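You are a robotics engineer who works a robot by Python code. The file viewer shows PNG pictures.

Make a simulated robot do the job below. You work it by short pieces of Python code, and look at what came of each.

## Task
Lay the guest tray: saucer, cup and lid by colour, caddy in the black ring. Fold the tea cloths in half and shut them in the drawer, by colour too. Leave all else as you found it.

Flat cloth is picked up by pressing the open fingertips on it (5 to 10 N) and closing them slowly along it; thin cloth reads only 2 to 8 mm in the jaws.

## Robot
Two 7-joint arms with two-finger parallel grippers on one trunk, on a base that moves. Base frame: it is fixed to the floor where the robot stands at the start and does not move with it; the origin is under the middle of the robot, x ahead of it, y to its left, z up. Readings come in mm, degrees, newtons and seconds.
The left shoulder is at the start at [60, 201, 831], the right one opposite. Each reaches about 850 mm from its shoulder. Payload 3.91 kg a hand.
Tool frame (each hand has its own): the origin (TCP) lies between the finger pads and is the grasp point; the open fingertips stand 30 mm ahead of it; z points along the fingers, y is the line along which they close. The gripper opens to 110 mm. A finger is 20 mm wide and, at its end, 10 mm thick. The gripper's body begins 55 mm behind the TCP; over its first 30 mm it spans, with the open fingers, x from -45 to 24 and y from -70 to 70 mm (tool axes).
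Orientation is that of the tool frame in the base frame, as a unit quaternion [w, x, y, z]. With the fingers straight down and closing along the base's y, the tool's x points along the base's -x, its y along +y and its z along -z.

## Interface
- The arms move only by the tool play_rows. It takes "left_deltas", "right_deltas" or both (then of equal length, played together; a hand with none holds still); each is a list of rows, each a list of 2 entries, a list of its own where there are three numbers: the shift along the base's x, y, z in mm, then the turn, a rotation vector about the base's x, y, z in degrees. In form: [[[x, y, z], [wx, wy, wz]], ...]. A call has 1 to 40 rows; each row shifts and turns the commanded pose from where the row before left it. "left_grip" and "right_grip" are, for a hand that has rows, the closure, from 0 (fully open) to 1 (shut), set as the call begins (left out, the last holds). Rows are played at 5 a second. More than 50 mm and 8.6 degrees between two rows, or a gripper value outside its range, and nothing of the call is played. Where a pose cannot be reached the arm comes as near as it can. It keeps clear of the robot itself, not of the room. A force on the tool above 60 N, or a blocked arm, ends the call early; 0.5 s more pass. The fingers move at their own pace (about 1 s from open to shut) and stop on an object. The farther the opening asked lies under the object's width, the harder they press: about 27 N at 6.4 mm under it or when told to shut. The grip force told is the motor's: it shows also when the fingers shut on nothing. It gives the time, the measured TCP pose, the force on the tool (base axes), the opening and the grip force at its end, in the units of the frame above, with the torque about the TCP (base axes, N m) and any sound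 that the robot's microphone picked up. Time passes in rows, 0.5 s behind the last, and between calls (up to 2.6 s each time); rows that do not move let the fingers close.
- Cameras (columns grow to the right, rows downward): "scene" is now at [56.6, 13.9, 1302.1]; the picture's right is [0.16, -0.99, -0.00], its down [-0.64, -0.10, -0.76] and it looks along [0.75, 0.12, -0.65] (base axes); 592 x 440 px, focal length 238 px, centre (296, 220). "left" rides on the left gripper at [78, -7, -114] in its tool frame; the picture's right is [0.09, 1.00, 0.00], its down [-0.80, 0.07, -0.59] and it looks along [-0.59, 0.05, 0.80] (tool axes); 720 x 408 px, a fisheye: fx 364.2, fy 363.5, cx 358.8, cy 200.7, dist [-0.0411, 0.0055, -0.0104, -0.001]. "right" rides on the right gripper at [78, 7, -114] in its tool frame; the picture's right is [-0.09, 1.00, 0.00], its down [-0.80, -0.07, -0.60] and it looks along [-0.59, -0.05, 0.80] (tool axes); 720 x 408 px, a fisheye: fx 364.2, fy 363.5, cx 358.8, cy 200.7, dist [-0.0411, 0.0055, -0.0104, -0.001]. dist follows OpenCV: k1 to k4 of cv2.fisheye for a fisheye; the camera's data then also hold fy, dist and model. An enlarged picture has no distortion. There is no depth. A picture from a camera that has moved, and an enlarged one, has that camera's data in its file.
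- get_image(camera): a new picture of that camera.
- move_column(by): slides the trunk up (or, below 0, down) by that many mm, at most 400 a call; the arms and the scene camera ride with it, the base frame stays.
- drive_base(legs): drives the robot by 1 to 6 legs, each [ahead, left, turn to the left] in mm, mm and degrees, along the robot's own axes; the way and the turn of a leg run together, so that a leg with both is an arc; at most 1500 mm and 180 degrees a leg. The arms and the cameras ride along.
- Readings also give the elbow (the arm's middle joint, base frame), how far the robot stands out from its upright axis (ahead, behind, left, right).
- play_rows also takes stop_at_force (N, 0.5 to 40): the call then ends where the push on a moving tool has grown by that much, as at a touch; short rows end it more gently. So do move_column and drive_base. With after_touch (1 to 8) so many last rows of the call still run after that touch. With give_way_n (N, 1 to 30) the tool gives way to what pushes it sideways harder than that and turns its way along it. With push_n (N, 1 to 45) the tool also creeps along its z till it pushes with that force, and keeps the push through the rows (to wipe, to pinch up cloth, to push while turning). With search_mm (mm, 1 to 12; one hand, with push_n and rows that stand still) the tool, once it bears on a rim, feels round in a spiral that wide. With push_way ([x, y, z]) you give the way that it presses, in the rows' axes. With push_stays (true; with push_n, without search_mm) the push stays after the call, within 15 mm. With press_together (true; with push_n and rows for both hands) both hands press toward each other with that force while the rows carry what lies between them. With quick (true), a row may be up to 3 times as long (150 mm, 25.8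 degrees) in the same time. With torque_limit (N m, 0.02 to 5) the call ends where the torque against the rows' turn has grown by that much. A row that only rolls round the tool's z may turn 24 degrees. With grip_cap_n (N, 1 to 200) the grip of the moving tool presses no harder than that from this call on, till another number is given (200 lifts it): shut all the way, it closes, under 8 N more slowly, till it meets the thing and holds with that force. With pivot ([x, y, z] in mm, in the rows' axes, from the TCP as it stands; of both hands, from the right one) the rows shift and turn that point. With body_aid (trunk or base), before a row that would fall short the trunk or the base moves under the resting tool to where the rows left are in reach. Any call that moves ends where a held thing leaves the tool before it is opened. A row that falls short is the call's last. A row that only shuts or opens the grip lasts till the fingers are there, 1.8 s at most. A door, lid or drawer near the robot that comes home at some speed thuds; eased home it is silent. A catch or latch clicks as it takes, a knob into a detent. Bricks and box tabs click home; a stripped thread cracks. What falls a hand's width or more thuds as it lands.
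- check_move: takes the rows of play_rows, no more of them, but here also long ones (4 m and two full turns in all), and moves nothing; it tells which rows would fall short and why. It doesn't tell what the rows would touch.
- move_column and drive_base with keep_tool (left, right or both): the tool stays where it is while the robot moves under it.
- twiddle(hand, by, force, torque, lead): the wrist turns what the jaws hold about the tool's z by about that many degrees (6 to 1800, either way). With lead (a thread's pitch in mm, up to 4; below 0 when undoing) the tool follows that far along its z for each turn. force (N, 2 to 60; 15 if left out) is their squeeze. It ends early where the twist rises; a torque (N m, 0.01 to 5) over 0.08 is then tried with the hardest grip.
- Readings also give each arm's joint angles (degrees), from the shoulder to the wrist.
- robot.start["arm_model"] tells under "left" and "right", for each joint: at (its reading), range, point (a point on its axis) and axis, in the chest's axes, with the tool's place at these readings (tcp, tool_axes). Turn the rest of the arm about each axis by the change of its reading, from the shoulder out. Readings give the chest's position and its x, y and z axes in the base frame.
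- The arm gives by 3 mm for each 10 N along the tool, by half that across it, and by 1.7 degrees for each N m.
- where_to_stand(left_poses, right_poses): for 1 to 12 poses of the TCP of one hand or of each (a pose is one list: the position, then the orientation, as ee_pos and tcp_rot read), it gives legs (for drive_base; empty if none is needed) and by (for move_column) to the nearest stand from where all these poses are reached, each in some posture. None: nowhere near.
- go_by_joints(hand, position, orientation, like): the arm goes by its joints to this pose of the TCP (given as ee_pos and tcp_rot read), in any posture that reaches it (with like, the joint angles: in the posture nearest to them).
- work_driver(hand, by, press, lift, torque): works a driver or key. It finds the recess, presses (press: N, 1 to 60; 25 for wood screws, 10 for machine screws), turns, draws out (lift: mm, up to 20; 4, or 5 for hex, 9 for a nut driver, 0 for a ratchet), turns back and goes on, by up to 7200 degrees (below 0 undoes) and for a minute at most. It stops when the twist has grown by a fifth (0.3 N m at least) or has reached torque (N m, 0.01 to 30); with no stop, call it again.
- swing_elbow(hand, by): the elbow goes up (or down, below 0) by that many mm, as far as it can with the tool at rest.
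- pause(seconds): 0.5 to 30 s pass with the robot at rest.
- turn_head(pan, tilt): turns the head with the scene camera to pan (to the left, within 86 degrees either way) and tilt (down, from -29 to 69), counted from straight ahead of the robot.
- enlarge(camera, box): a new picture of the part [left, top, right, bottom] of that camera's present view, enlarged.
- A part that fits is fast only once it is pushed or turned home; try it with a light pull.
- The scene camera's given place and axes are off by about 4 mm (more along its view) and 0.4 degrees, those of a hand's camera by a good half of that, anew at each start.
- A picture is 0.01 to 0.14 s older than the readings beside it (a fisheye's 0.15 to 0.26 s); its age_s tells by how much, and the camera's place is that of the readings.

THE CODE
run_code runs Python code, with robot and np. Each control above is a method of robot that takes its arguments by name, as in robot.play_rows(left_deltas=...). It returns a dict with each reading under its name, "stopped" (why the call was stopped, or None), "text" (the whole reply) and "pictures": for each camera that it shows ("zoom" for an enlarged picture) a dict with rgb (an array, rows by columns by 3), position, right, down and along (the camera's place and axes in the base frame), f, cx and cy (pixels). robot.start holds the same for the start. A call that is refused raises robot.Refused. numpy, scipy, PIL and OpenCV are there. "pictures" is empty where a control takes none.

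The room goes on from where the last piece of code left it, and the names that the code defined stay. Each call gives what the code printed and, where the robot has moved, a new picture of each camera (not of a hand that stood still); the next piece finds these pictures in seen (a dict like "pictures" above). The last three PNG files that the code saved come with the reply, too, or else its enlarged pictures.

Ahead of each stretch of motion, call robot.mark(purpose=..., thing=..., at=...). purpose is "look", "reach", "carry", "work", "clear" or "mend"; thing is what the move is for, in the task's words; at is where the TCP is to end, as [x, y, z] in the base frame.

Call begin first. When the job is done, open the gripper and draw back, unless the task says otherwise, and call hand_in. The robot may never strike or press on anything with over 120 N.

Request:
begin()

```text
The code runs in /workdir/runs/start0.
t: 0.0
left_ee_pos: [445.8, 184.0, 929.1]
left_tcp_rot: [0.0, 0.0, 1.0, 0.0]
left_force: [-0.2, 0.2, 0.0]
left_ft_torque: [-0.04, 0.06, -0.01]
left_opening: 109.9
left_gripper_force: 0.0
left_joint angles: [-17.6, 16.1, -0.1, 82.1, -19.1, 88.0, 19.2]
left_elbow: [152.8, 284.6, 1145.5]
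right_ee_pos: [407.4, -179.5, 883.9]
right_tcp_rot: [-0.001, 0.0, 1.0, 0.001]
right_force: [-0.4, 0.3, -0.3]
right_ft_torque: [0.01, -0.01, 0.03]
right_opening: 110.1
right_gripper_force: 0.0
right_joint angles: [-16.6, 11.3, 1.2, 96.4, -19.7, 79.3, 22.6]
right_elbow: [122.0, -296.3, 1148.0]
trunk travel left (down, up): [-275.0, 315.0]
robot x, y, heading: [0.7, 2.3, 0.2]
stands out: [493.0, 287.0, 357.0, 368.0]
chest position: [1.4, 0.1, 831.0]
chest axes: [[1.0, 0.0, -0.0016], [0.0, 1.0, 0.0], [0.0016, 0.0, 1.0]]
head pan, tilt: [9.3, 40.4]
at 0 s; pictures: scene, right, left
```

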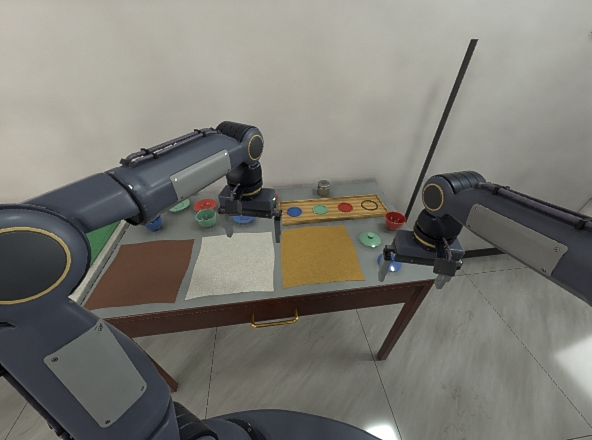

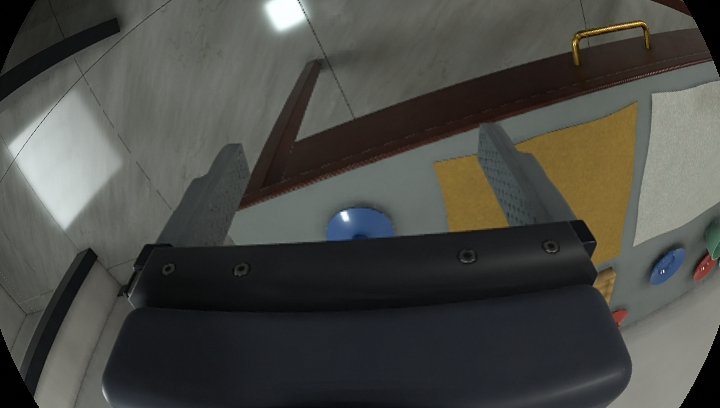

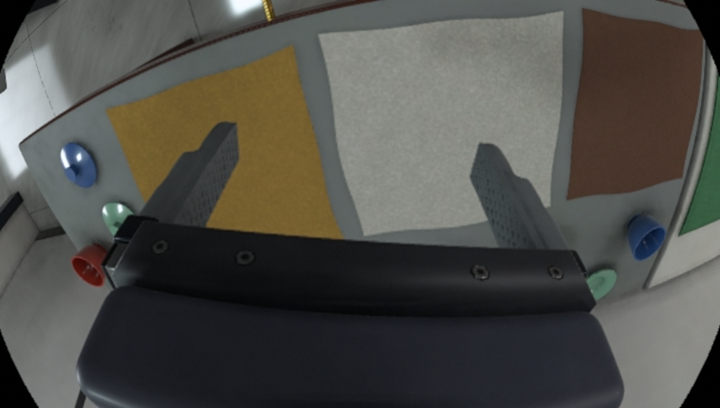

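```python
print(robot.start.keys())
for k,v in robot.start.items():
    if k not in('pictures','text'): print(k, v)
from PIL import Image
def save(p,name):
    Image.fromarray(np.asarray(p['rgb']).astype(np.uint8)).save(name)
r=robot.enlarge(camera='scene',box=[260,160,440,295]); z1=r['pictures']['zoom']; print({k:v for k,v in z1.items() if k!='rgb'}, z1['rgb'].shape)
save(z1,'a.png')
r=robot.enlarge(camera='scene',box=[110,160,290,295]); z2=r['pictures']['zoom']; save(z2,'b.png')
r=robot.enlarge(camera='scene',box=[60,150,460,400]); z3=r['pictures']['zoom']; save(z3,'c.png')
print(r['text'])
```

```text
dict_keys(['stopped', 'text', 't', 'left_ee_pos', 'left_tcp_rot', 'left_force', 'left_ft_torque', 'left_opening', 'left_gripper_force', 'left_joint angles', 'left_elbow', 'right_ee_pos', 'right_tcp_rot', 'right_force', 'right_ft_torque', 'right_opening', 'right_gripper_force', 'right_joint angles', 'right_elbow', 'trunk travel left (down, up)', 'robot x, y, heading', 'stands out', 'chest position', 'chest axes', 'head pan, tilt', 'pictures', 'arm_model'])
stopped None
t 0.0
left_ee_pos [445.8, 184.0, 929.1]
left_tcp_rot [0.0, 0.0, 1.0, 0.0]
left_force [-0.2, 0.2, 0.0]
left_ft_torque [-0.04, 0.06, -0.01]
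left_opening 109.9
left_gripper_force 0.0
left_joint angles [-17.6, 16.1, -0.1, 82.1, -19.1, 88.0, 19.2]
left_elbow [152.8, 284.6, 1145.5]
right_ee_pos [407.4, -179.5, 883.9]
right_tcp_rot [-0.001, 0.0, 1.0, 0.001]
right_force [-0.4, 0.3, -0.3]
right_ft_torque [0.01, -0.01, 0.03]
right_opening 110.1
right_gripper_force 0.0
right_joint angles [-16.6, 11.3, 1.2, 96.4, -19.7, 79.3, 22.6]
right_elbow [122.0, -296.3, 1148.0]
trunk travel left (down, up) [-275.0, 315.0]
robot x, y, heading [0.7, 2.3, 0.2]
stands out [493.0, 287.0, 357.0, 368.0]
chest position [1.4, 0.1, 831.0]
chest axes [[1.0, 0.0, -0.0016], [0.0, 1.0, 0.0], [0.0016, 0.0, 1.0]]
head pan, tilt [9.3, 40.4]
arm_model {'left': {'at': [-17.57, 16.15, -0.1, 82.14, -19.09, 88.02, 19.19], 'range': [[-129.0, 129.0], [-84.0, 118.0], [-147.0, 147.0], [2.0, 152.0], [-164.0, 164.0], [-115.0, 115.0], [-172.0, 172.0]], 'point': [[58.9, 146.2, -150.9], [58.7, 201.4, 0.3], [85.4, 226.8, 94.8], [147.8, 286.1, 315.2], [242.1, 253.3, 312.0], [442.4, 183.7, 305.2], [442.6, 183.6, 235.2]], 'axis': [[-0.0015, 0.3429, 0.9394], [0.3023, 0.8956, -0.3265], [-0.2637, -0.2506, -0.9315], [0.3007, 0.8962, -0.3262], [-0.944, 0.3284, 0.032], [0.3286, 0.9445, 0.0008], [-0.0026, 0.0001, 1.0]], 'slides': [False, False, False, False, False, False, False], 'tcp': [442.9, 183.6, 100.2], 'tool_axes': [[-1.0, -0.0001, -0.0026], [-0.0001, 1.0, -0.0001], [0.0026, -0.0001, -1.0]]}, 'right': {'at': [-16.59, 11.25, 1.2, 96.41, -19.66, 79.32, 22.63], 'range': [[-129.0, 129.0], [-84.0, 118.0], [-147.0, 147.0], [2.0, 152.0], [-164.0, 164.0], [-115.0, 115.0], [-172.0, 172.0]], 'point': [[58.9, -146.2, -150.9], [58.7, -201.4, 0.3], [77.5, -230.2, 95.7], [121.4, -297.4, 318.3], [212.0, -259.6, 300.0], [404.5, -179.4, 261.1], [404.7, -179.4, 191.1]], 'axis': [[0.0015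, 0.3429, -0.9394], [-0.2861, 0.9003, 0.3282], [0.1855, -0.284, 0.9407], [-0.3057, 0.8932, 0.3299], [0.9074, 0.3783, -0.1834], [-0.3849, 0.9229, -0.0008], [0.0021, 0.0, -1.0]], 'slides': [False, False, False, False, False, False, False], 'tcp': [405.0, -179.4, 56.1], 'tool_axes': [[-1.0, -0.0001, -0.0021], [-0.0001, 1.0, 0.0], [0.0021, 0.0, -1.0]]}}
{'position': array([  56.6,   13.9, 1302.1]), 'right': array([ 1.618e-01, -9.868e-01, -3.000e-04]), 'down': array([-0.6411, -0.105 , -0.7602]), 'along': array([ 0.7502,  0.1232, -0.6497]), 'f': 774.3, 'cx': 120.0, 'cy': 195.6, 'age_s': 0.021} (440, 592, 3)
1.48 times; it has an f, cx and cy of its own
at 0 s; pictures: a.png, b.png, c.png
```

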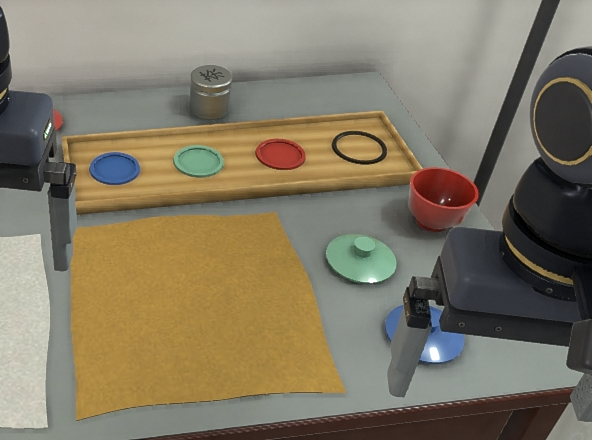

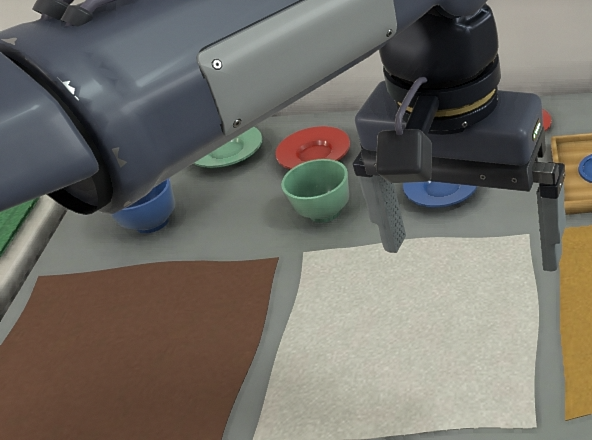

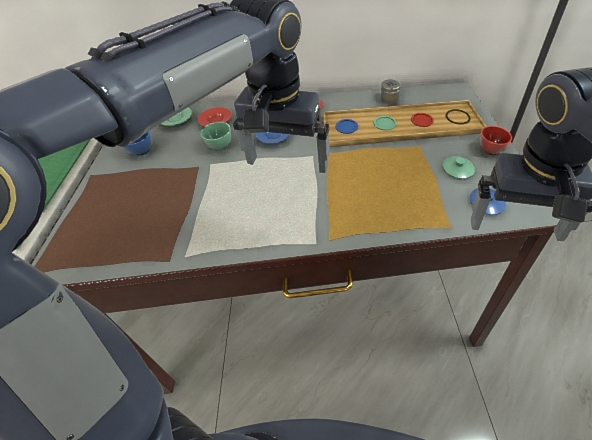

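```python
import cv2
from scipy.spatial.transform import Rotation as Rot
np.set_printoptions(precision=1,suppress=True,linewidth=160)
S0=robot.start['pictures']
for k,p in S0.items(): print(k,{a:b for a,b in p.items() if a!='rgb'})
def ray(p,u,v):
    if 'dist' in p and p.get('dist') is not None and len(p['dist']):
        K=np.array([[p['f'],0,p['cx']],[0,p.get('fy',p['f']),p['cy']],[0,0,1.]])
        x,y=cv2.fisheye.undistortPoints(np.array([[[u,v]]],float),K,np.array(p['dist'],float))[0,0]
    else:
        x=(u-p['cx'])/p['f'];y=(v-p['cy'])/p['f']
    d=x*np.array(p['right'])+y*np.array(p['down'])+np.array(p['along'])
    return np.array(p['position'],float),d/np.linalg.norm(d)
def onz(p,u,v,z):
    o,d=ray(p,u,v); return o+d*(z-o[2])/d[2]
def proj(p,P):
    P=np.atleast_2d(np.array(P,float))-np.array(p['position'])
    c=np.stack([P@np.array(p['right']),P@np.array(p['down']),P@np.array(p['along'])],1)
    if 'dist' in p and p.get('dist') is not None and len(p['dist']):
        r=np.hypot(c[:,0],c[:,1]); th=np.arctan2(r,c[:,2]); k=p['dist']
        td=th*(1+k[0]*th**2+k[1]*th**4+k[2]*th**6+k[3]*th**8)
        s=td/np.maximum(r,1e-9)
        return np.stack([p['f']*c[:,0]*s+p['cx'],p.get('fy',p['f'])*c[:,1]*s+p['cy']],1)
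    return np.stack([p['f']*c[:,0]/c[:,2]+p['cx'],p['f']*c[:,1]/c[:,2]+p['cy']],1)
def tri(*obs):
    A=np.zeros((3,3));b=np.zeros(3);rs=[]
    for p,u,v in obs:
        o,d=ray(p,u,v);M=np.eye(3)-np.outer(d,d);A+=M;b+=M@o;rs.append((o,M))
    P=np.linalg.solve(A,b)
    return P,[round(float(np.linalg.norm(M@(P-o))),1) for o,M in rs]
def zoom(cam,box,name=None):
    p=robot.enlarge(camera=cam,box=[int(b) for b in box])['pictures']['zoom']
    if name: save(p,name)
    return p
# cloth corners
print(tri((z1,77,419),(S0['left'],295,45),(S0['right'],638,101)))
print(tri((z1,346,391),(S0['left'],107,108),(S0['right'],434,162)))
print(tri((z2,536,428),(S0['left'],319,33),(S0['right'],652,93)))
print(tri((z2,530,234),(S0['left'],363,236),(S0['right'],633,247)))
print(tri((z2,279,257),(S0['left'],567,198)))
print(tri((z2,37,276),(S0['left'],683,177)))
za=zoom('scene',[280,165,380,240],'a.png')
zb=zoom('scene',[340,185,440,285],'b.png')
zc=zoom('scene',[140,175,260,255],'c.png')
```

```text
scene {'position': array([  56.6,   13.9, 1302.1]), 'right': array([ 0.2, -1. , -0. ]), 'down': array([-0.6, -0.1, -0.8]), 'along': array([ 0.8,  0.1, -0.6]), 'f': 237.6, 'cx': 296.0, 'cy': 220.0, 'age_s': 0.021}
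right {'position': array([ 328.9, -173.4,  999.9]), 'right': array([0.1, 1. , 0. ]), 'down': array([ 0.8, -0.1,  0.6]), 'along': array([ 0.6, -0.1, -0.8]), 'f': 364.2, 'cx': 358.8, 'cy': 200.7, 'fy': 363.5, 'dist': array([-0.,  0., -0., -0.]), 'model': 'fisheye', 'age_s': 0.187}
left {'position': array([ 368.6,  176. , 1042.8]), 'right': array([-0.1,  1. ,  0. ]), 'down': array([0.8, 0.1, 0.6]), 'along': array([ 0.6,  0.1, -0.8]), 'f': 364.2, 'cx': 358.8, 'cy': 200.7, 'fy': 363.5, 'dist': array([-0.,  0., -0., -0.]), 'model': 'fisheye', 'age_s': 0.211}
(array([441.1, 119.9, 702.2]), [4.0, 3.0, 2.2])
(array([ 509.8, -118.7,  699.8]), [4.3, 2.3, 2.4])
(array([428.7, 143. , 701.8]), [2.9, 2.1, 1.4])
(array([667.2, 206.2, 706.5]), [3.0, 2.9, 1.2])
(array([583.4, 462. , 711.3]), [2.2, 2.2])
(array([519.7, 703.1, 709.1]), [3.4, 3.4])
at 0 s; pictures: a.png, b.png, c.png
```

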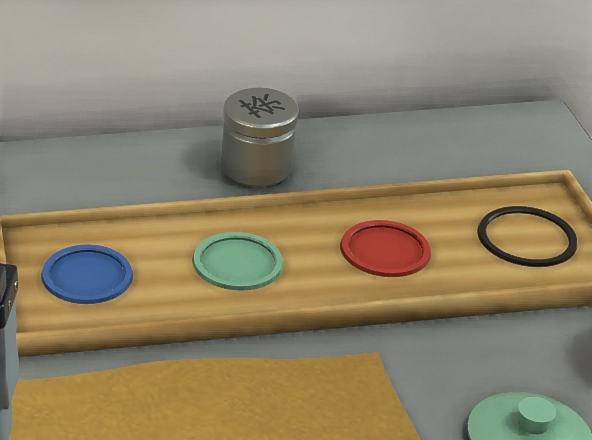

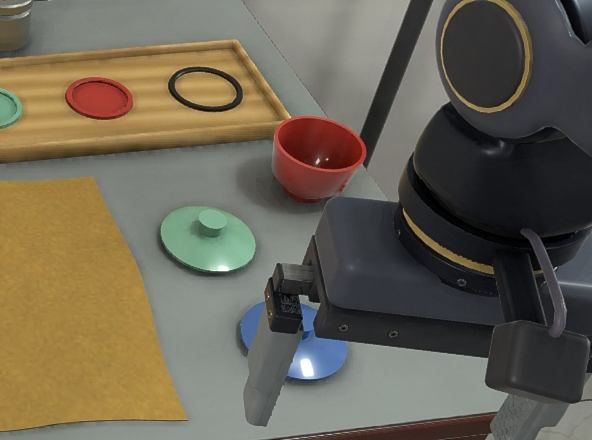

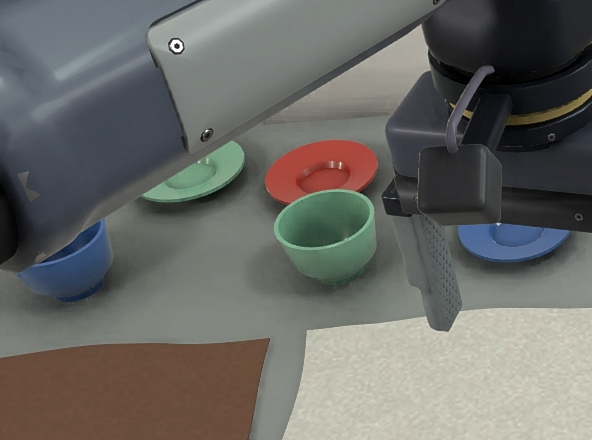

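```python
np.set_printoptions(precision=2,suppress=True,linewidth=160)
def ortho(ps,z,x0,x1,y0,y1,s=1.0,name='o.png',grid=50):
    # image: up = +x, left = +y
    H=int((x1-x0)*s);W=int((y1-y0)*s)
    X,Y=np.meshgrid(x1-(np.arange(H)+.5)/s,y1-(np.arange(W)+.5)/s,indexing='ij')
    P=np.stack([X.ravel(),Y.ravel(),np.full(X.size,z)],1)
    out=np.zeros((H,W,3),np.uint8)
    for p in ps:
        uv=proj(p,P).reshape(H,W,2).astype(np.float32)
        im=np.asarray(p['rgb']).astype(np.uint8)
        fr=((P-np.array(p['position']))@np.array(p['along'])).reshape(H,W)>0
        m=(uv[...,0]>=0)&(uv[...,0]<im.shape[1]-1)&(uv[...,1]>=0)&(uv[...,1]<im.shape[0]-1)&fr
        w=cv2.remap(im,uv[...,0],uv[...,1],cv2.INTER_LINEAR); out[m]=w[m]
    if grid:
        ov=out.copy()
        for x in range(int(np.ceil(x0/grid)*grid),int(x1),grid):
            r=int((x1-x)*s); cv2.line(ov,(0,r),(W,r),(255,255,255),1); cv2.putText(out,str(x),(2,r-2),0,.35,(255,255,0),1);cv2.putText(ov,str(x),(2,r-2),0,.35,(255,255,0),1)
        for y in range(int(np.ceil(y0/grid)*grid),int(y1),grid):
            c=int((y1-y)*s); cv2.line(ov,(c,0),(c,H),(255,255,255),1); cv2.putText(out,str(y),(c+2,H-4),0,.35,(255,255,0),1);cv2.putText(ov,str(y),(c+2,H-4),0,.35,(255,255,0),1)
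        out=cv2.addWeighted(out,.75,ov,.25,0)
    Image.fromarray(out).save(name); return out
ortho([S0['scene'],z3,z1,z2,za,zb,zc],702,200,1050,-450,900,s=1.0,name='o.png');
```

```text
at 0 s; pictures: o.png
```

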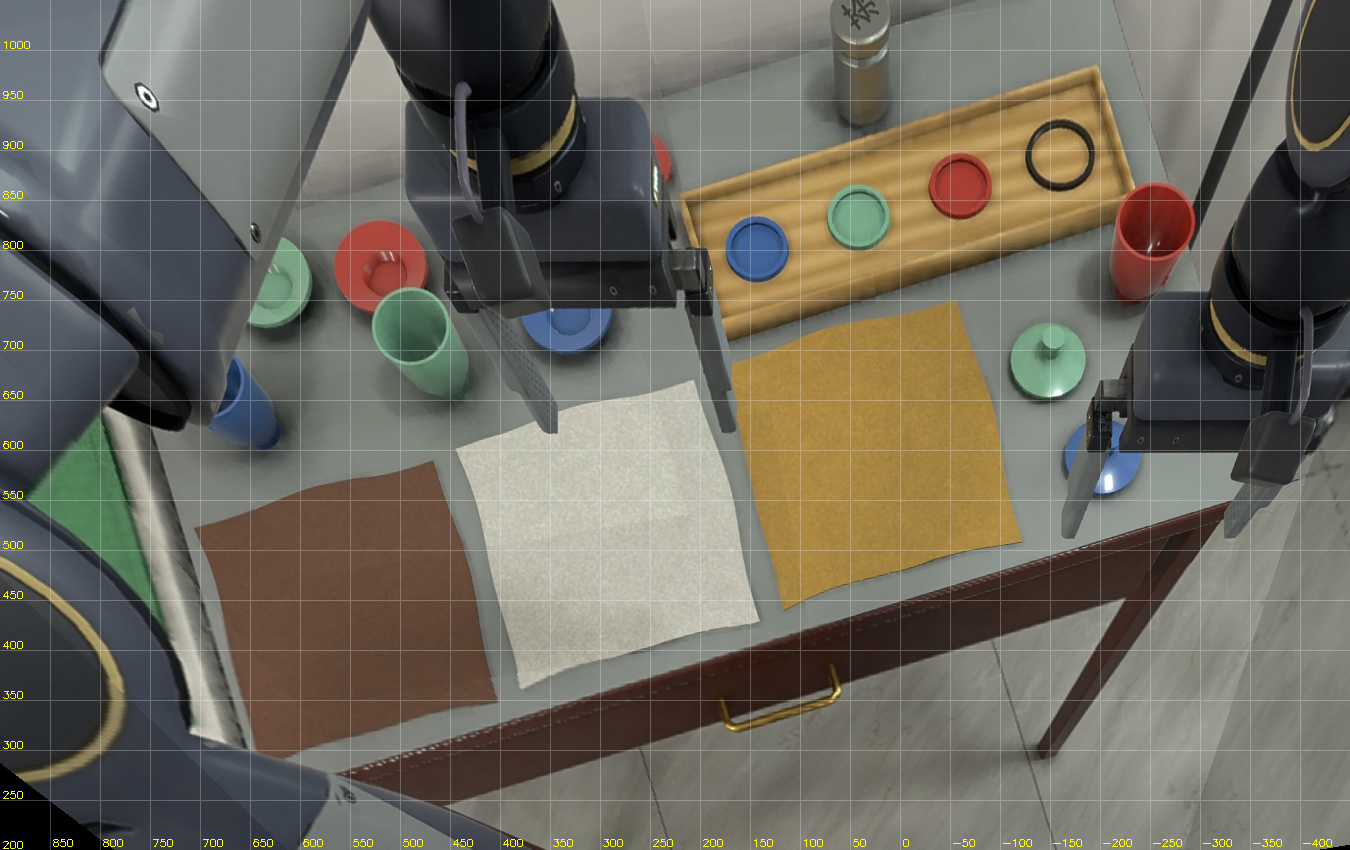

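```python
robot.mark(purpose='look',thing='room between base and table',at=[445.8,184.0,929.1])
r=robot.turn_head(pan=17,tilt=62)
print(r['text'])
p=robot.get_image(camera='scene')['pictures']['scene']; S1=p
print({k:v for k,v in p.items() if k!='rgb'})
Image.fromarray(p['rgb']).resize((1184,880),Image.LANCZOS).save('a.png')
```

```text
t: 1.2
left_ee_pos: [445.7, 183.8, 929.4]
left_tcp_rot: [-0.001, 0.0, 1.0, 0.0]
left_force: [-0.1, 0.3, -0.8]
left_ft_torque: [-0.02, 0.01, -0.02]
left_opening: 109.9
left_gripper_force: 0.0
left_joint angles: [-17.6, 16.2, -0.1, 82.0, -19.1, 88.1, 19.2]
left_elbow: [152.8, 284.6, 1145.5]
right_ee_pos: [407.3, -179.6, 884.2]
right_tcp_rot: [-0.001, 0.0, 1.0, 0.001]
right_force: [0.5, 0.4, 0.6]
right_ft_torque: [0.0, -0.02, 0.02]
right_opening: 110.1
right_gripper_force: 0.1
right_joint angles: [-16.6, 11.2, 1.2, 96.3, -19.6, 79.4, 22.6]
right_elbow: [122.0, -296.3, 1148.0]
trunk travel left (down, up): [-275.0, 315.0]
robot x, y, heading: [0.7, 2.3, 0.2]
stands out: [494.0, 287.0, 357.0, 368.0]
chest position: [1.4, 0.1, 831.0]
chest axes: [[1.0, 0.0, -0.0015], [0.0, 1.0, 0.0], [0.0015, 0.0, 1.0]]
head pan, tilt: [16.9, 62.1]
{'position': array([  34. ,   18.9, 1273.4]), 'right': array([ 0.29, -0.96, -0.  ]), 'down': array([-0.85, -0.26, -0.47]), 'along': array([ 0.45,  0.14, -0.88]), 'f': 237.6, 'cx': 296.0, 'cy': 220.0, 'age_s': 0.036}
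at 1 s; pictures: scene, a.png
```

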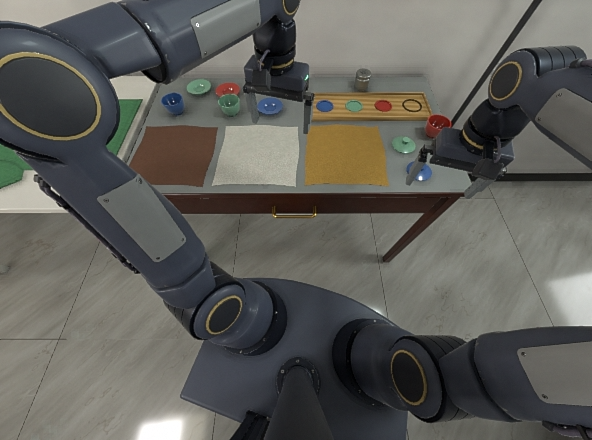

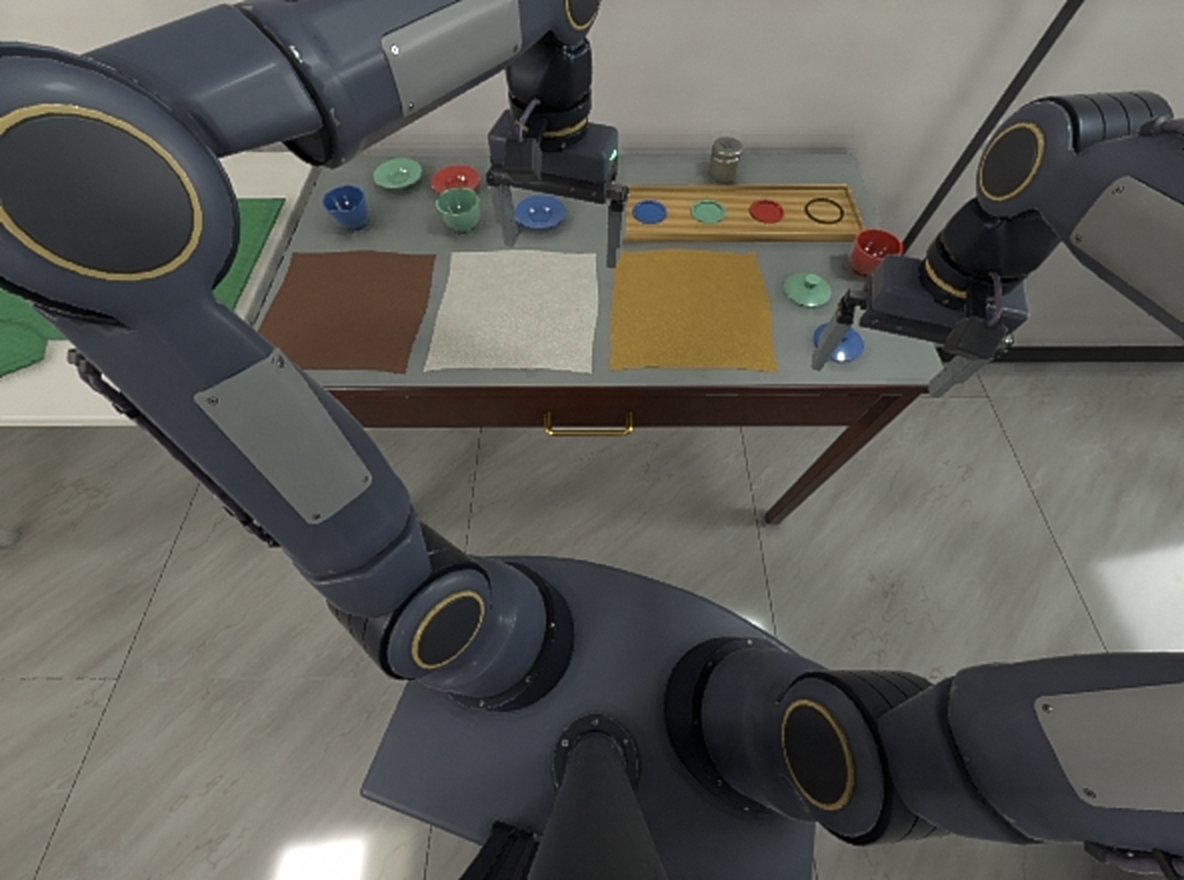

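```python
ortho([S1],660,-250,400,-400,400,s=1.0,name='a.png');
w1=zoom('scene',[120,60,320,210],'b.png'); w2=zoom('scene',[290,60,490,210],'c.png')
def quat(R):
    q=Rot.from_matrix(R).as_quat(); return [float(q[3]),float(q[0]),float(q[1]),float(q[2])]
def Rz(a): return Rot.from_euler('z',a,degrees=True).as_matrix()
R0=np.diag([-1.,1,-1])
for P in ([945,40,760],[885,260,760],[1000,300,760],[1100,330,760]):
    for hand in('left','right'):
        try:
            r=robot.where_to_stand(**{hand+'_poses':[P+quat(Rz(17)@R0)]}); print(hand,P,r['text'])
        except Exception as e: print(e)
```

```text
left [945, 40, 760] legs: [[375.0, -75.0, 0.0]]
by: 200.0
right [945, 40, 760] legs: [[375.0, 150.0, 0.0]]
by: 200.0
left [885, 260, 760] legs: [[375.0, 0.0, 0.0]]
by: 200.0
right [885, 260, 760] legs: [[375.0, 225.0, 0.0]]
by: 200.0
left [1000, 300, 760] legs: [[450.0, 0.0, 0.0]]
by: 200.0
right [1000, 300, 760] legs: [[450.0, 150.0, 0.0], [0.0, 0.0, 30.0]]
by: 200.0
left [1100, 330, 760] legs: [[375.0, 150.0, 0.0], [0.0, 0.0, -30.0]]
by: 200.0
right [1100, 330, 760] legs: [[375.0, 150.0, 0.0], [0.0, 0.0, 60.0]]
by: 200.0
at 1 s; pictures: scene, a.png, b.png, c.png
```

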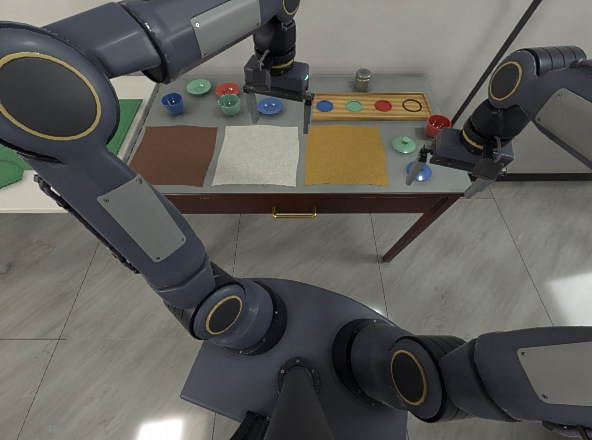

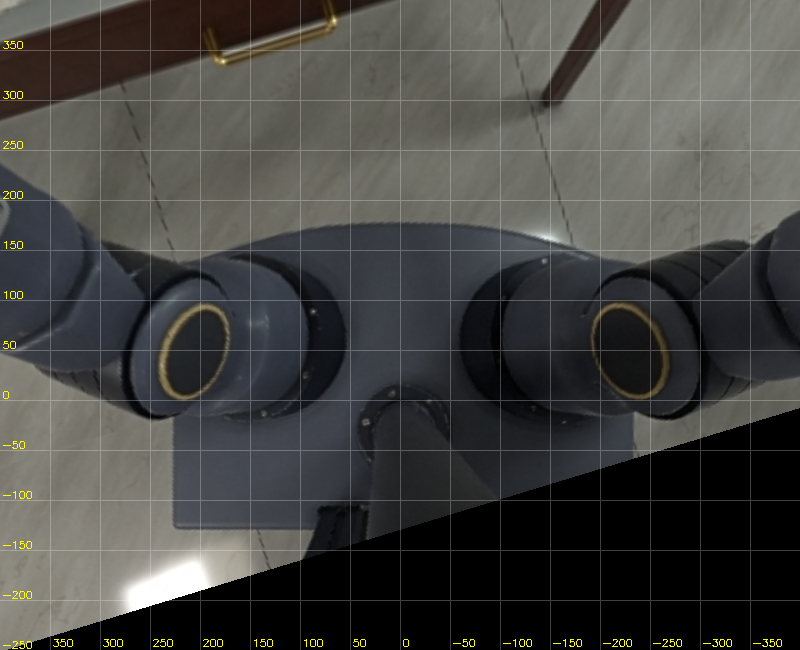

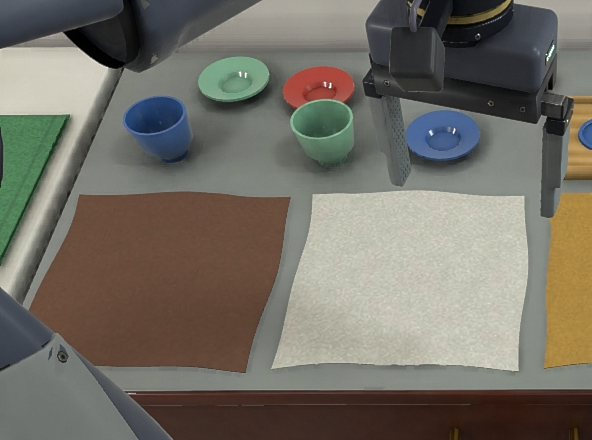

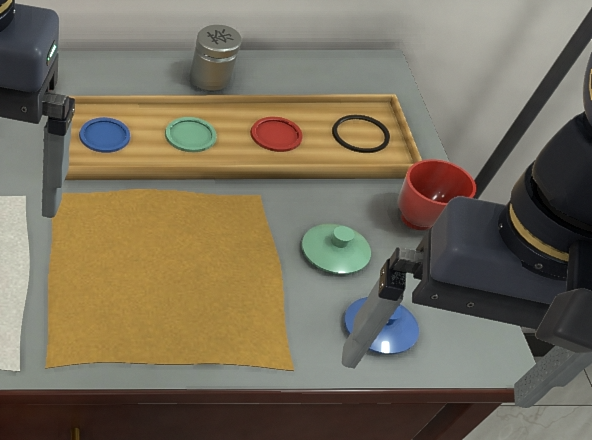

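```python
for P in ([-600,-700,760],[0,-1100,760],[700,250,760],[760,260,760],[800,280,760],[850,290,760],[1200,400,760],[1300,400,800]):
    for hand in('left',):
        try:
            r=robot.where_to_stand(**{hand+'_poses':[P+quat(Rz(17)@R0)]}); print(hand,P,r['text'].replace('\n',' '))
        except Exception as e: print(e)
a=onz(w1,150,390,702);b=onz(w2,520,388,702);print(a,b,np.degrees(np.arctan2(b[0]-a[0],a[1]-b[1])))
print(onz(w2,402,50,702),onz(w2,545,388,702))
print('handle',tri((S1,273.5,215.5),(S0['right'],575,39),(z3,287,295)),tri((S1,315,215.5),(S0['right'],646,24),(z3,350,288)))
```

```text
left [-600, -700, 760] legs: [[-750.0, -750.0, 0.0]] by: 0.0
left [0, -1100, 760] legs: [[-600.0, -825.0, 0.0], [0.0, 0.0, -60.0]] by: 100.0
left [700, 250, 760] legs: [[150.0, 0.0, 0.0]] by: 0.0
left [760, 260, 760] legs: [[225.0, -150.0, 0.0]] by: 100.0
left [800, 280, 760] legs: [[225.0, 75.0, 0.0]] by: 200.0
left [850, 290, 760] legs: [[300.0, 0.0, 0.0]] by: 200.0
left [1200, 400, 760] legs: None by: None
left [1300, 400, 800] legs: None by: None
[301.34 481.26 702.  ] [ 553.29 -338.69  702.  ] 17.081040550415157
[1090.1  -201.31  702.  ] [ 560.47 -362.31  702.  ]
handle (array([452.91, 240.2 , 396.2 ]), [17.9, 22.9, 5.2]) (array([334.6 ,  60.85, 748.58]), [8.5, 14.6, 6.2])
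at 1 s; pictures: scene
```

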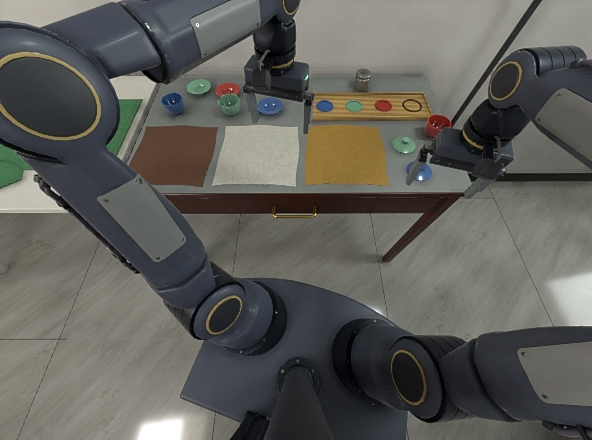

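```python
TH=17.08; eu=np.array([np.cos(np.radians(TH)),np.sin(np.radians(TH)),0]); ev=np.array([-eu[1],eu[0],0]); ez=np.array([0,0,1.])
print('handle',tri((S1,273.5,215.5),(S0['right'],646,24),(z3,287,295)),tri((S1,315,215.5),(S0['right'],575,39),(z3,350,288)))
O=np.array([409.3,130.0,0])
def W(u,v,z): return O+u*eu+v*ev+z*ez
def T(P): P=np.array(P,float)-O; return np.array([P@eu,P@ev,P[2]])
ST={}
def upd(r):
    global ST
    ST.update({k:v for k,v in r.items() if k not in('pictures',)}); return r
robot.mark(purpose='reach',thing='blue saucer',at=[755,259,1159])
r=upd(robot.move_column(by=230)); print(r['text'])
V2={c:robot.get_image(camera=c)['pictures'][c] for c in('scene','left','right')}
save(V2['scene'],'a.png')
r=upd(robot.drive_base(legs=[[308,73,0]])); print(r['text'])
```

```text
handle (array([353.86, 187.26, 631.13]), [1.9, 1.5, 2.6]) (array([391.9 ,  67.58, 627.48]), [1.0, 3.0, 3.4])
t: 4.4
left_ee_pos: [446.4, 183.6, 1158.7]
left_tcp_rot: [-0.001, 0.0, 1.0, 0.0]
left_force: [-0.2, 0.7, 0.9]
left_ft_torque: [-0.01, 0.0, 0.02]
left_opening: 109.9
left_gripper_force: 0.0
left_joint angles: [-17.6, 16.2, -0.2, 82.4, -19.1, 87.7, 19.2]
left_elbow: [150.7, 286.3, 1378.8]
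right_ee_pos: [408.0, -178.9, 1115.4]
right_tcp_rot: [-0.001, 0.0, 1.0, 0.001]
right_force: [0.7, -0.3, 0.8]
right_ft_torque: [-0.01, -0.03, 0.0]
right_opening: 110.1
right_gripper_force: 0.0
right_joint angles: [-16.8, 11.3, 0.9, 96.7, -19.6, 79.0, 22.6]
right_elbow: [125.1, -297.0, 1378.0]
trunk travel left (down, up): [-505.0, 85.0]
robot x, y, heading: [0.7, 2.3, 0.2]
stands out: [494.0, 287.0, 357.0, 367.0]
chest position: [1.3, 0.0, 1061.7]
chest axes: [[1.0, 0.0, -0.0015], [0.0, 1.0, 0.0], [0.0015, 0.0, 1.0]]
head pan, tilt: [16.9, 62.1]
t: 6.9
left_ee_pos: [758.6, 252.1, 1159.0]
left_tcp_rot: [-0.001, 0.002, 1.0, 0.001]
left_force: [0.5, -0.1, 0.7]
left_ft_torque: [-0.02, 0.03, 0.03]
left_opening: 109.9
left_gripper_force: 0.1
left_joint angles: [-17.6, 16.2, -0.2, 82.1, -19.0, 88.0, 19.1]
left_elbow: [461.9, 355.2, 1372.8]
right_ee_pos: [719.2, -110.8, 1115.2]
right_tcp_rot: [-0.001, 0.002, 1.0, 0.0]
right_force: [-0.1, 0.1, -0.4]
right_ft_torque: [0.04, -0.03, 0.02]
right_opening: 110.1
right_gripper_force: 0.1
right_joint angles: [-16.8, 11.3, 0.9, 96.4, -19.6, 79.3, 22.5]
right_elbow: [433.8, -228.1, 1381.7]
trunk travel left (down, up): [-505.0, 85.0]
robot x, y, heading: [308.0, 69.1, -0.3]
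stands out: [495.0, 287.0, 357.0, 367.0]
chest position: [312.3, 70.6, 1060.6]
chest axes: [[1.0, -0.0034, -0.0019], [0.0034, 1.0, 0.0], [0.0019, 0.0, 1.0]]
head pan, tilt: [16.9, 62.1]
at 7 s; pictures: scene, right, left, a.png
```

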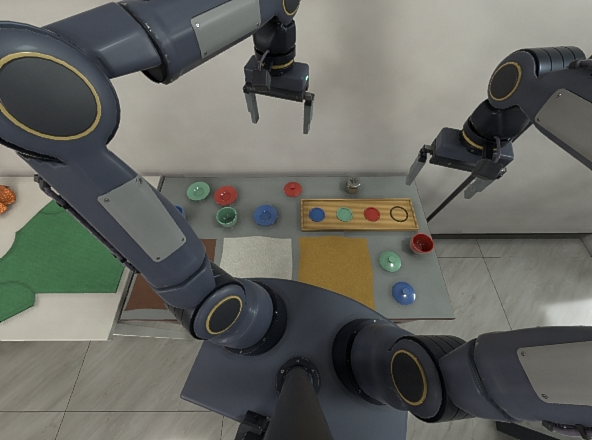

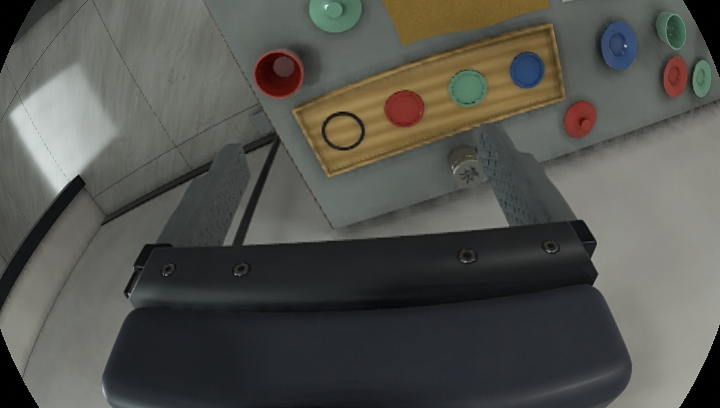

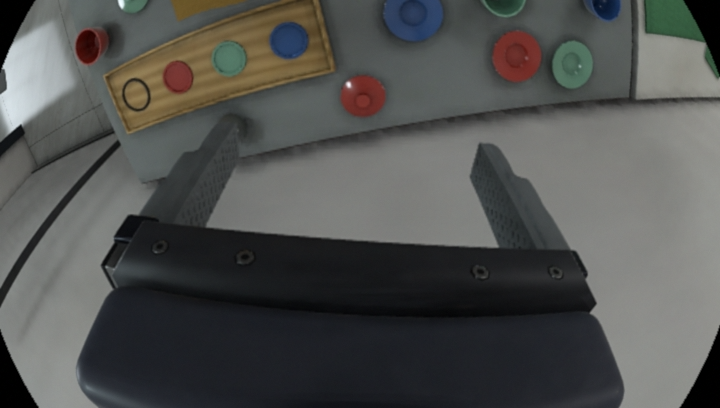

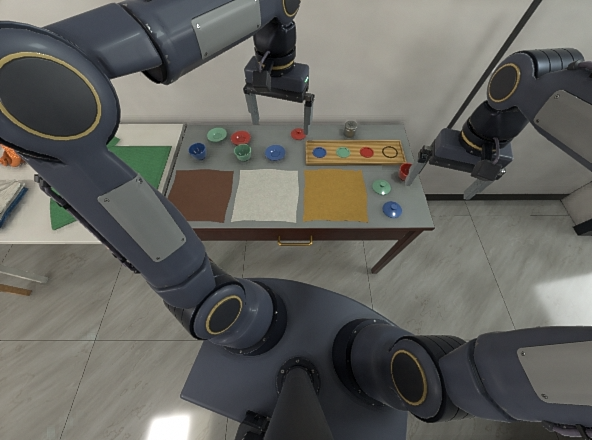

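```python
V3=dict(seen)
s1=zoom('scene',[180,170,288,250],'a.png'); s2=zoom('scene',[275,168,375,243],'b.png'); s3=zoom('scene',[345,190,445,265],'c.png'); s4=zoom('scene',[350,240,450,315])
```

```text
at 7 s; pictures: a.png, b.png, c.png
```

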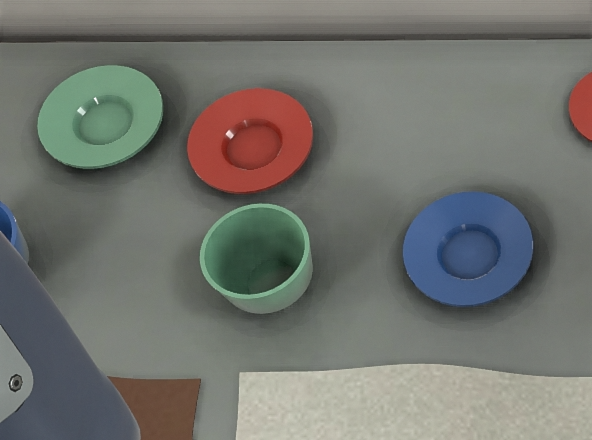

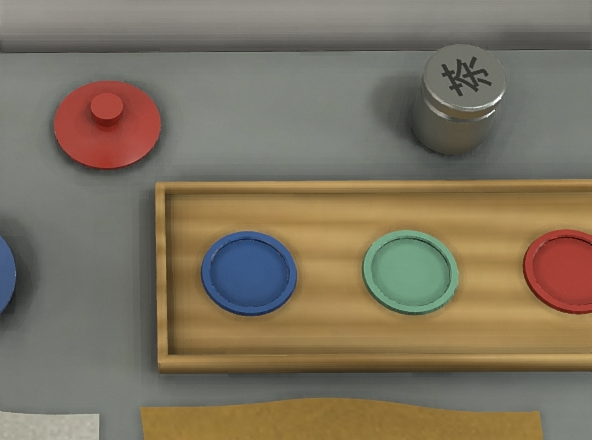

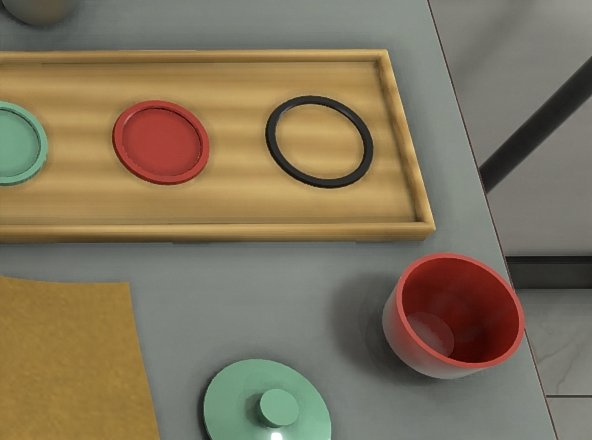

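```python
r1=zoom('right',[380,30,600,155],'a.png'); r2=zoom('right',[240,0,500,190],'b.png'); l1=zoom('left',[330,0,630,130],'c.png'); l2=zoom('left',[100,0,350,140]); r3=zoom('right',[540,0,720,140])
print(r1['rgb'].shape,{k:v for k,v in r1.items() if k!='rgb'})
```

```text
(720, 720, 3) {'position': array([ 640.5, -102.6, 1229.2]), 'right': array([ 0.09,  1.  , -0.  ]), 'down': array([ 0.8 , -0.07,  0.59]), 'along': array([ 0.59, -0.05, -0.81]), 'f': 851.3, 'cx': -49.9, 'cy': 686.6, 'age_s': 0.184}
at 7 s; pictures: a.png, b.png, c.png
```

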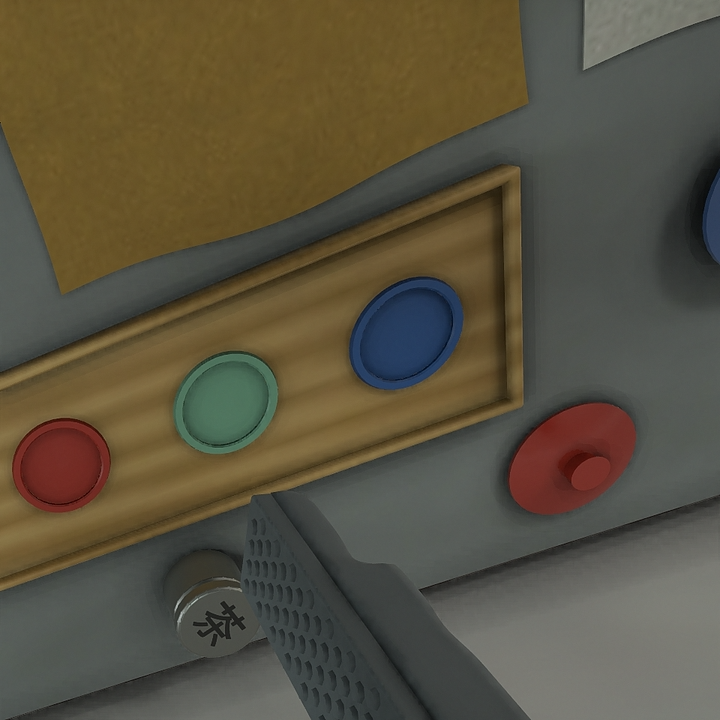

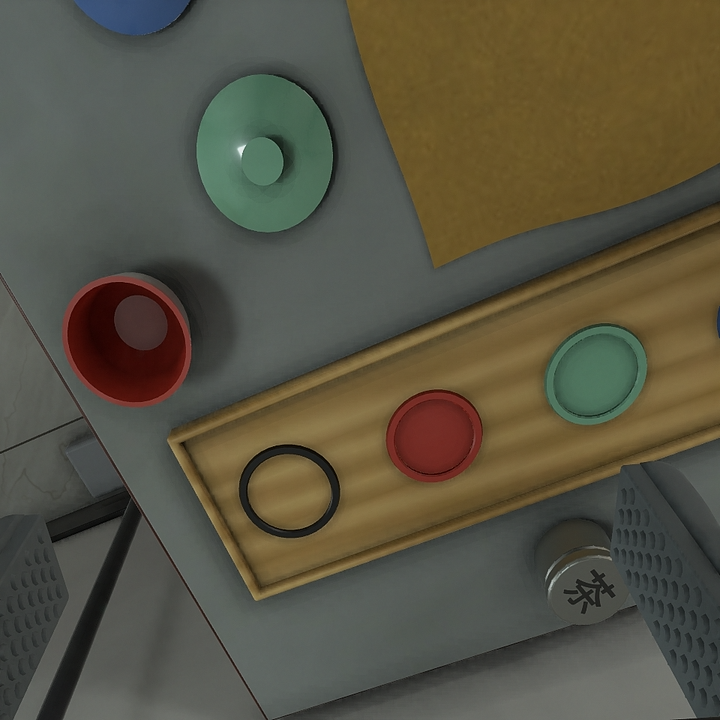

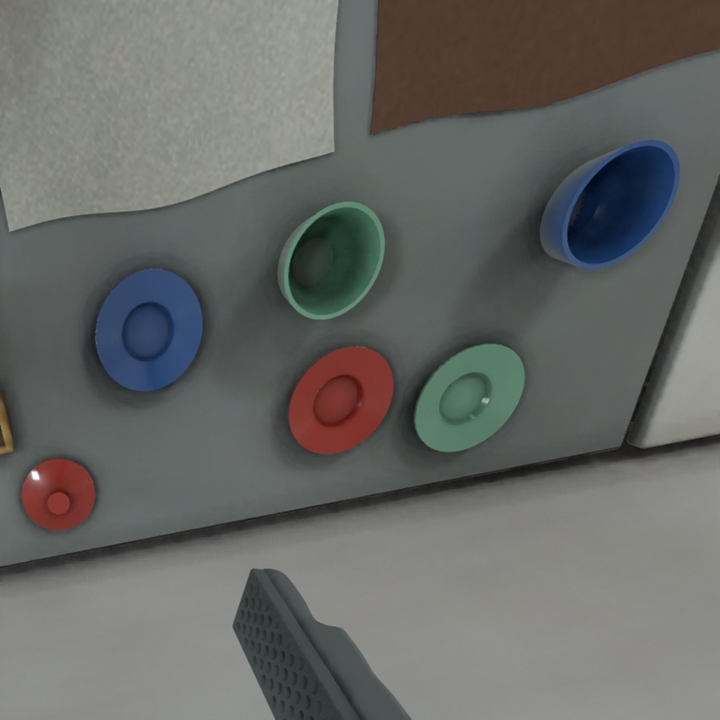

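```python
from scipy.optimize import least_squares
from scipy.ndimage import map_coordinates, gaussian_filter, gaussian_filter1d
def feat(p,mode):
    im=np.asarray(p['rgb']).astype(float)
    if mode=='rgb': return gaussian_filter(im,(0.7,0.7,0))
    s=im.sum(2,keepdims=True)+30
    return gaussian_filter(im/s*400,(0.7,0.7,0))
def fitc(p,c0,r0,dr=5,mode='chr',arc=None,it=3,fixr=False,n=120):
    F=feat(p,mode);c=np.array(c0,float);r=r0;H,Wd=F.shape[:2]
    an=np.linspace(0,2*np.pi,n,endpoint=False) if arc is None else np.radians(np.concatenate([np.linspace(a,b,max(4,int(n*(b-a)/360))) for a,b in arc]))
    for k in range(it):
        d=dr if k==0 else max(1.5,dr/(2*k))
        ts=np.arange(-d,d+.01,.1);pts=[];ws=[]
        for a in an:
            e=np.array([np.cos(a),np.sin(a),0]);P=c+(r+ts)[:,None]*e;uv=proj(p,P)
            if uv.min()<1 or uv[:,0].max()>Wd-2 or uv[:,1].max()>H-2: continue
            v=np.stack([map_coordinates(F[...,j],[uv[:,1],uv[:,0]],order=1) for j in range(3)],1)
            g=np.linalg.norm(gaussian_filter1d(v,3,axis=0,order=1,mode='nearest'),axis=1);i=g.argmax()
            if 0<i<len(ts)-1: pts.append(P[i,:2]);ws.append(g[i])
        pts=np.array(pts);ws=np.array(ws)
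        if len(pts)<8: return None
        m=ws>0.3*np.median(ws);pts=pts[m]
        f=lambda x:np.linalg.norm(pts-x[:2],axis=1)-(r0 if fixr else x[2])
        s=least_squares(f,[c[0],c[1],r],loss='cauchy',f_scale=.4)
        c[:2]=s.x[:2];r=r0 if fixr else s.x[2]
    res=f(s.x)
    return dict(c=c,r=r,n=int((abs(res)<.8).sum()),N=len(an),rms=float(np.median(abs(res))),p=p,pts=pts)
def patch(p,c,half=60,s=3,circ=(),pts=None):
    N=int(2*half*s);g=(np.arange(N)+.5)/s-half
    X,Y=np.meshgrid(c[0]-g,c[1]-g,indexing='ij');P=np.stack([X.ravel(),Y.ravel(),np.full(X.size,c[2])],1)
    uv=proj(p,P).reshape(N,N,2).astype(np.float32);w=cv2.remap(np.ascontiguousarray(p['rgb']).astype(np.uint8),uv[...,0],uv[...,1],cv2.INTER_CUBIC)
    for r in circ:
        for a in np.linspace(0,2*np.pi,48,endpoint=False): cv2.circle(w,(int(N/2+r*s*np.cos(a)),int(N/2+r*s*np.sin(a))),1,(255,255,0),-1)
    cv2.drawMarker(w,(N//2,N//2),(255,255,255),cv2.MARKER_CROSS,8,1)
    return w
def sheet(ims,name,cols=5):
    h,w=ims[0].shape[:2];rows=(len(ims)+cols-1)//cols;o=np.zeros((rows*h,min(cols,len(ims))*w,3),np.uint8)
    for i,m in enumerate(ims): o[i//cols*h:(i//cols+1)*h,i%cols*w:(i%cols+1)*w]=m
    Image.fromarray(o).save(name)
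def tric(fs):
    A=np.zeros((3,3));b=np.zeros(3);L=[]
    for f in fs:
        o=np.array(f['p']['position']);d=f['c']-o;d/=np.linalg.norm(d);M=np.eye(3)-np.outer(d,d);A+=M;b+=M@o;L.append((o,M))
    P=np.linalg.solve(A,b)
    return P,[round(float(np.linalg.norm(M@(P-o))),1) for o,M in L],[round(f['r']*(o[2]-P[2])/(o[2]-f['c'][2]),1) for f,(o,M) in zip(fs,L)]
init={ # name: (z, r, [(pic,u,v),...])
'sb':(716,45,[(s1,468,248),(l1,149,329),(w1,443,135)]),
'sr':(716,45,[(s1,250,140),(l1,342,400)]),
'sg':(716,45,[(s1,100,116),(l1,470,398),(w1,234,79)]),
'cg':(755,37,[(s1,255,251),(l1,335,260),(w1,322,117)]),
'cb':(755,37,[(l1,620,203),(w1,155,115)]),
'cr':(755,37,[(s3,460,310),(r2,127,341),(zb,319,143)]),
'lr':(706,36,[(s2,107,124),(r1,573,459),(l1,58,494)]),
'lg':(706,36,[(r2,265,153),(zb,208,239)]),
'tb':(712,31,[(s2,249,273),(r1,406,333),(za,87,273)]),
'tg':(712,31,[(s2,411,271),(r1,226,402),(za,238,260)]),
'tr':(712,31,[(s3,161,142),(r2,434,436),(za,386,247)]),
'tk':(712,34,[(s3,319,141),(r2,289,491),(za,527,236)]),
}
OB={};FITS={};ims=[]
for k,(z,r,obs) in init.items():
    fs=[fitc(p,onz(p,u,v,z),r,dr=5) for p,u,v in obs];FITS[k]=fs
    P,e,rs=tric(fs);OB[k]=P;print(k,P,T(P),e,rs,[f['n'] for f in fs])
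    ims+=[patch(f['p'],f['c'],55,1.6,[f['r']]) for f in fs]
sheet(ims,'a.png',8)
```

```text
sb [734.54 331.72 709.18] [370.14  97.29 709.18] [2.3, 2.8, 1.1] [np.float64(45.9), np.float64(46.1), np.float64(46.8)] [120, 120, 98]
sr [775.35 518.74 704.12] [464.08 264.09 704.12] [2.9, 2.9] [np.float64(46.2), np.float64(46.5)] [117, 119]
sg [762.01 630.75 709.33] [484.23 375.08 709.33] [2.9, 4.0, 1.5] [np.float64(46.2), np.float64(46.6), np.float64(47.4)] [118, 117, 92]
cg [673.39 454.74 749.03] [347.82 232.85 749.03] [2.8, 3.1, 1.2] [np.float64(36.5), np.float64(36.6), np.float64(34.5)] [106, 120, 100]
cb [624.83 647.81 748.19] [358.11 431.67 748.19] [4.0, 4.0] [np.float64(34.6), np.float64(34.4)] [96, 99]
cr [ 765.46 -230.58  751.92] [ 234.55 -449.28  751.92] [3.7, 6.5, 3.0] [np.float64(32.8), np.float64(34.2), np.float64(32.8)] [115, 92, 117]
lr [880.59 268.17 708.71] [491.09  -6.34 708.71] [3.9, 1.8, 2.8] [np.float64(37.3), np.float64(37.2), np.float64(37.1)] [119, 120, 120]
lg [ 688.83 -144.28  703.25] [ 186.64 -344.29  703.25] [3.7, 3.7] [np.float64(37.0), np.float64(37.7)] [120, 102]
tb [790.28 142.56 713.33] [367.86 -99.89 713.33] [1.6, 3.9, 2.8] [np.float64(31.2), np.float64(31.2), np.float64(31.6)] [120, 120, 113]
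tg [820.99  42.72 713.52] [ 367.89 -204.35  713.52] [2.0, 4.3, 2.9] [np.float64(31.3), np.float64(31.1), np.float64(31.8)] [120, 120, 102]
tr [851.61 -56.93 713.21] [ 367.9  -308.6   713.21] [2.4, 5.0, 3.0] [np.float64(31.4), np.float64(31.1), np.float64(31.9)] [120, 120, 101]
tk [ 879.46 -153.5   712.5 ] [ 366.16 -409.08  712.5 ] [2.9, 5.8, 3.5] [np.float64(32.0), np.float64(30.9), np.float64(32.4)] [90, 84, 90]
at 7 s; pictures: a.png
```

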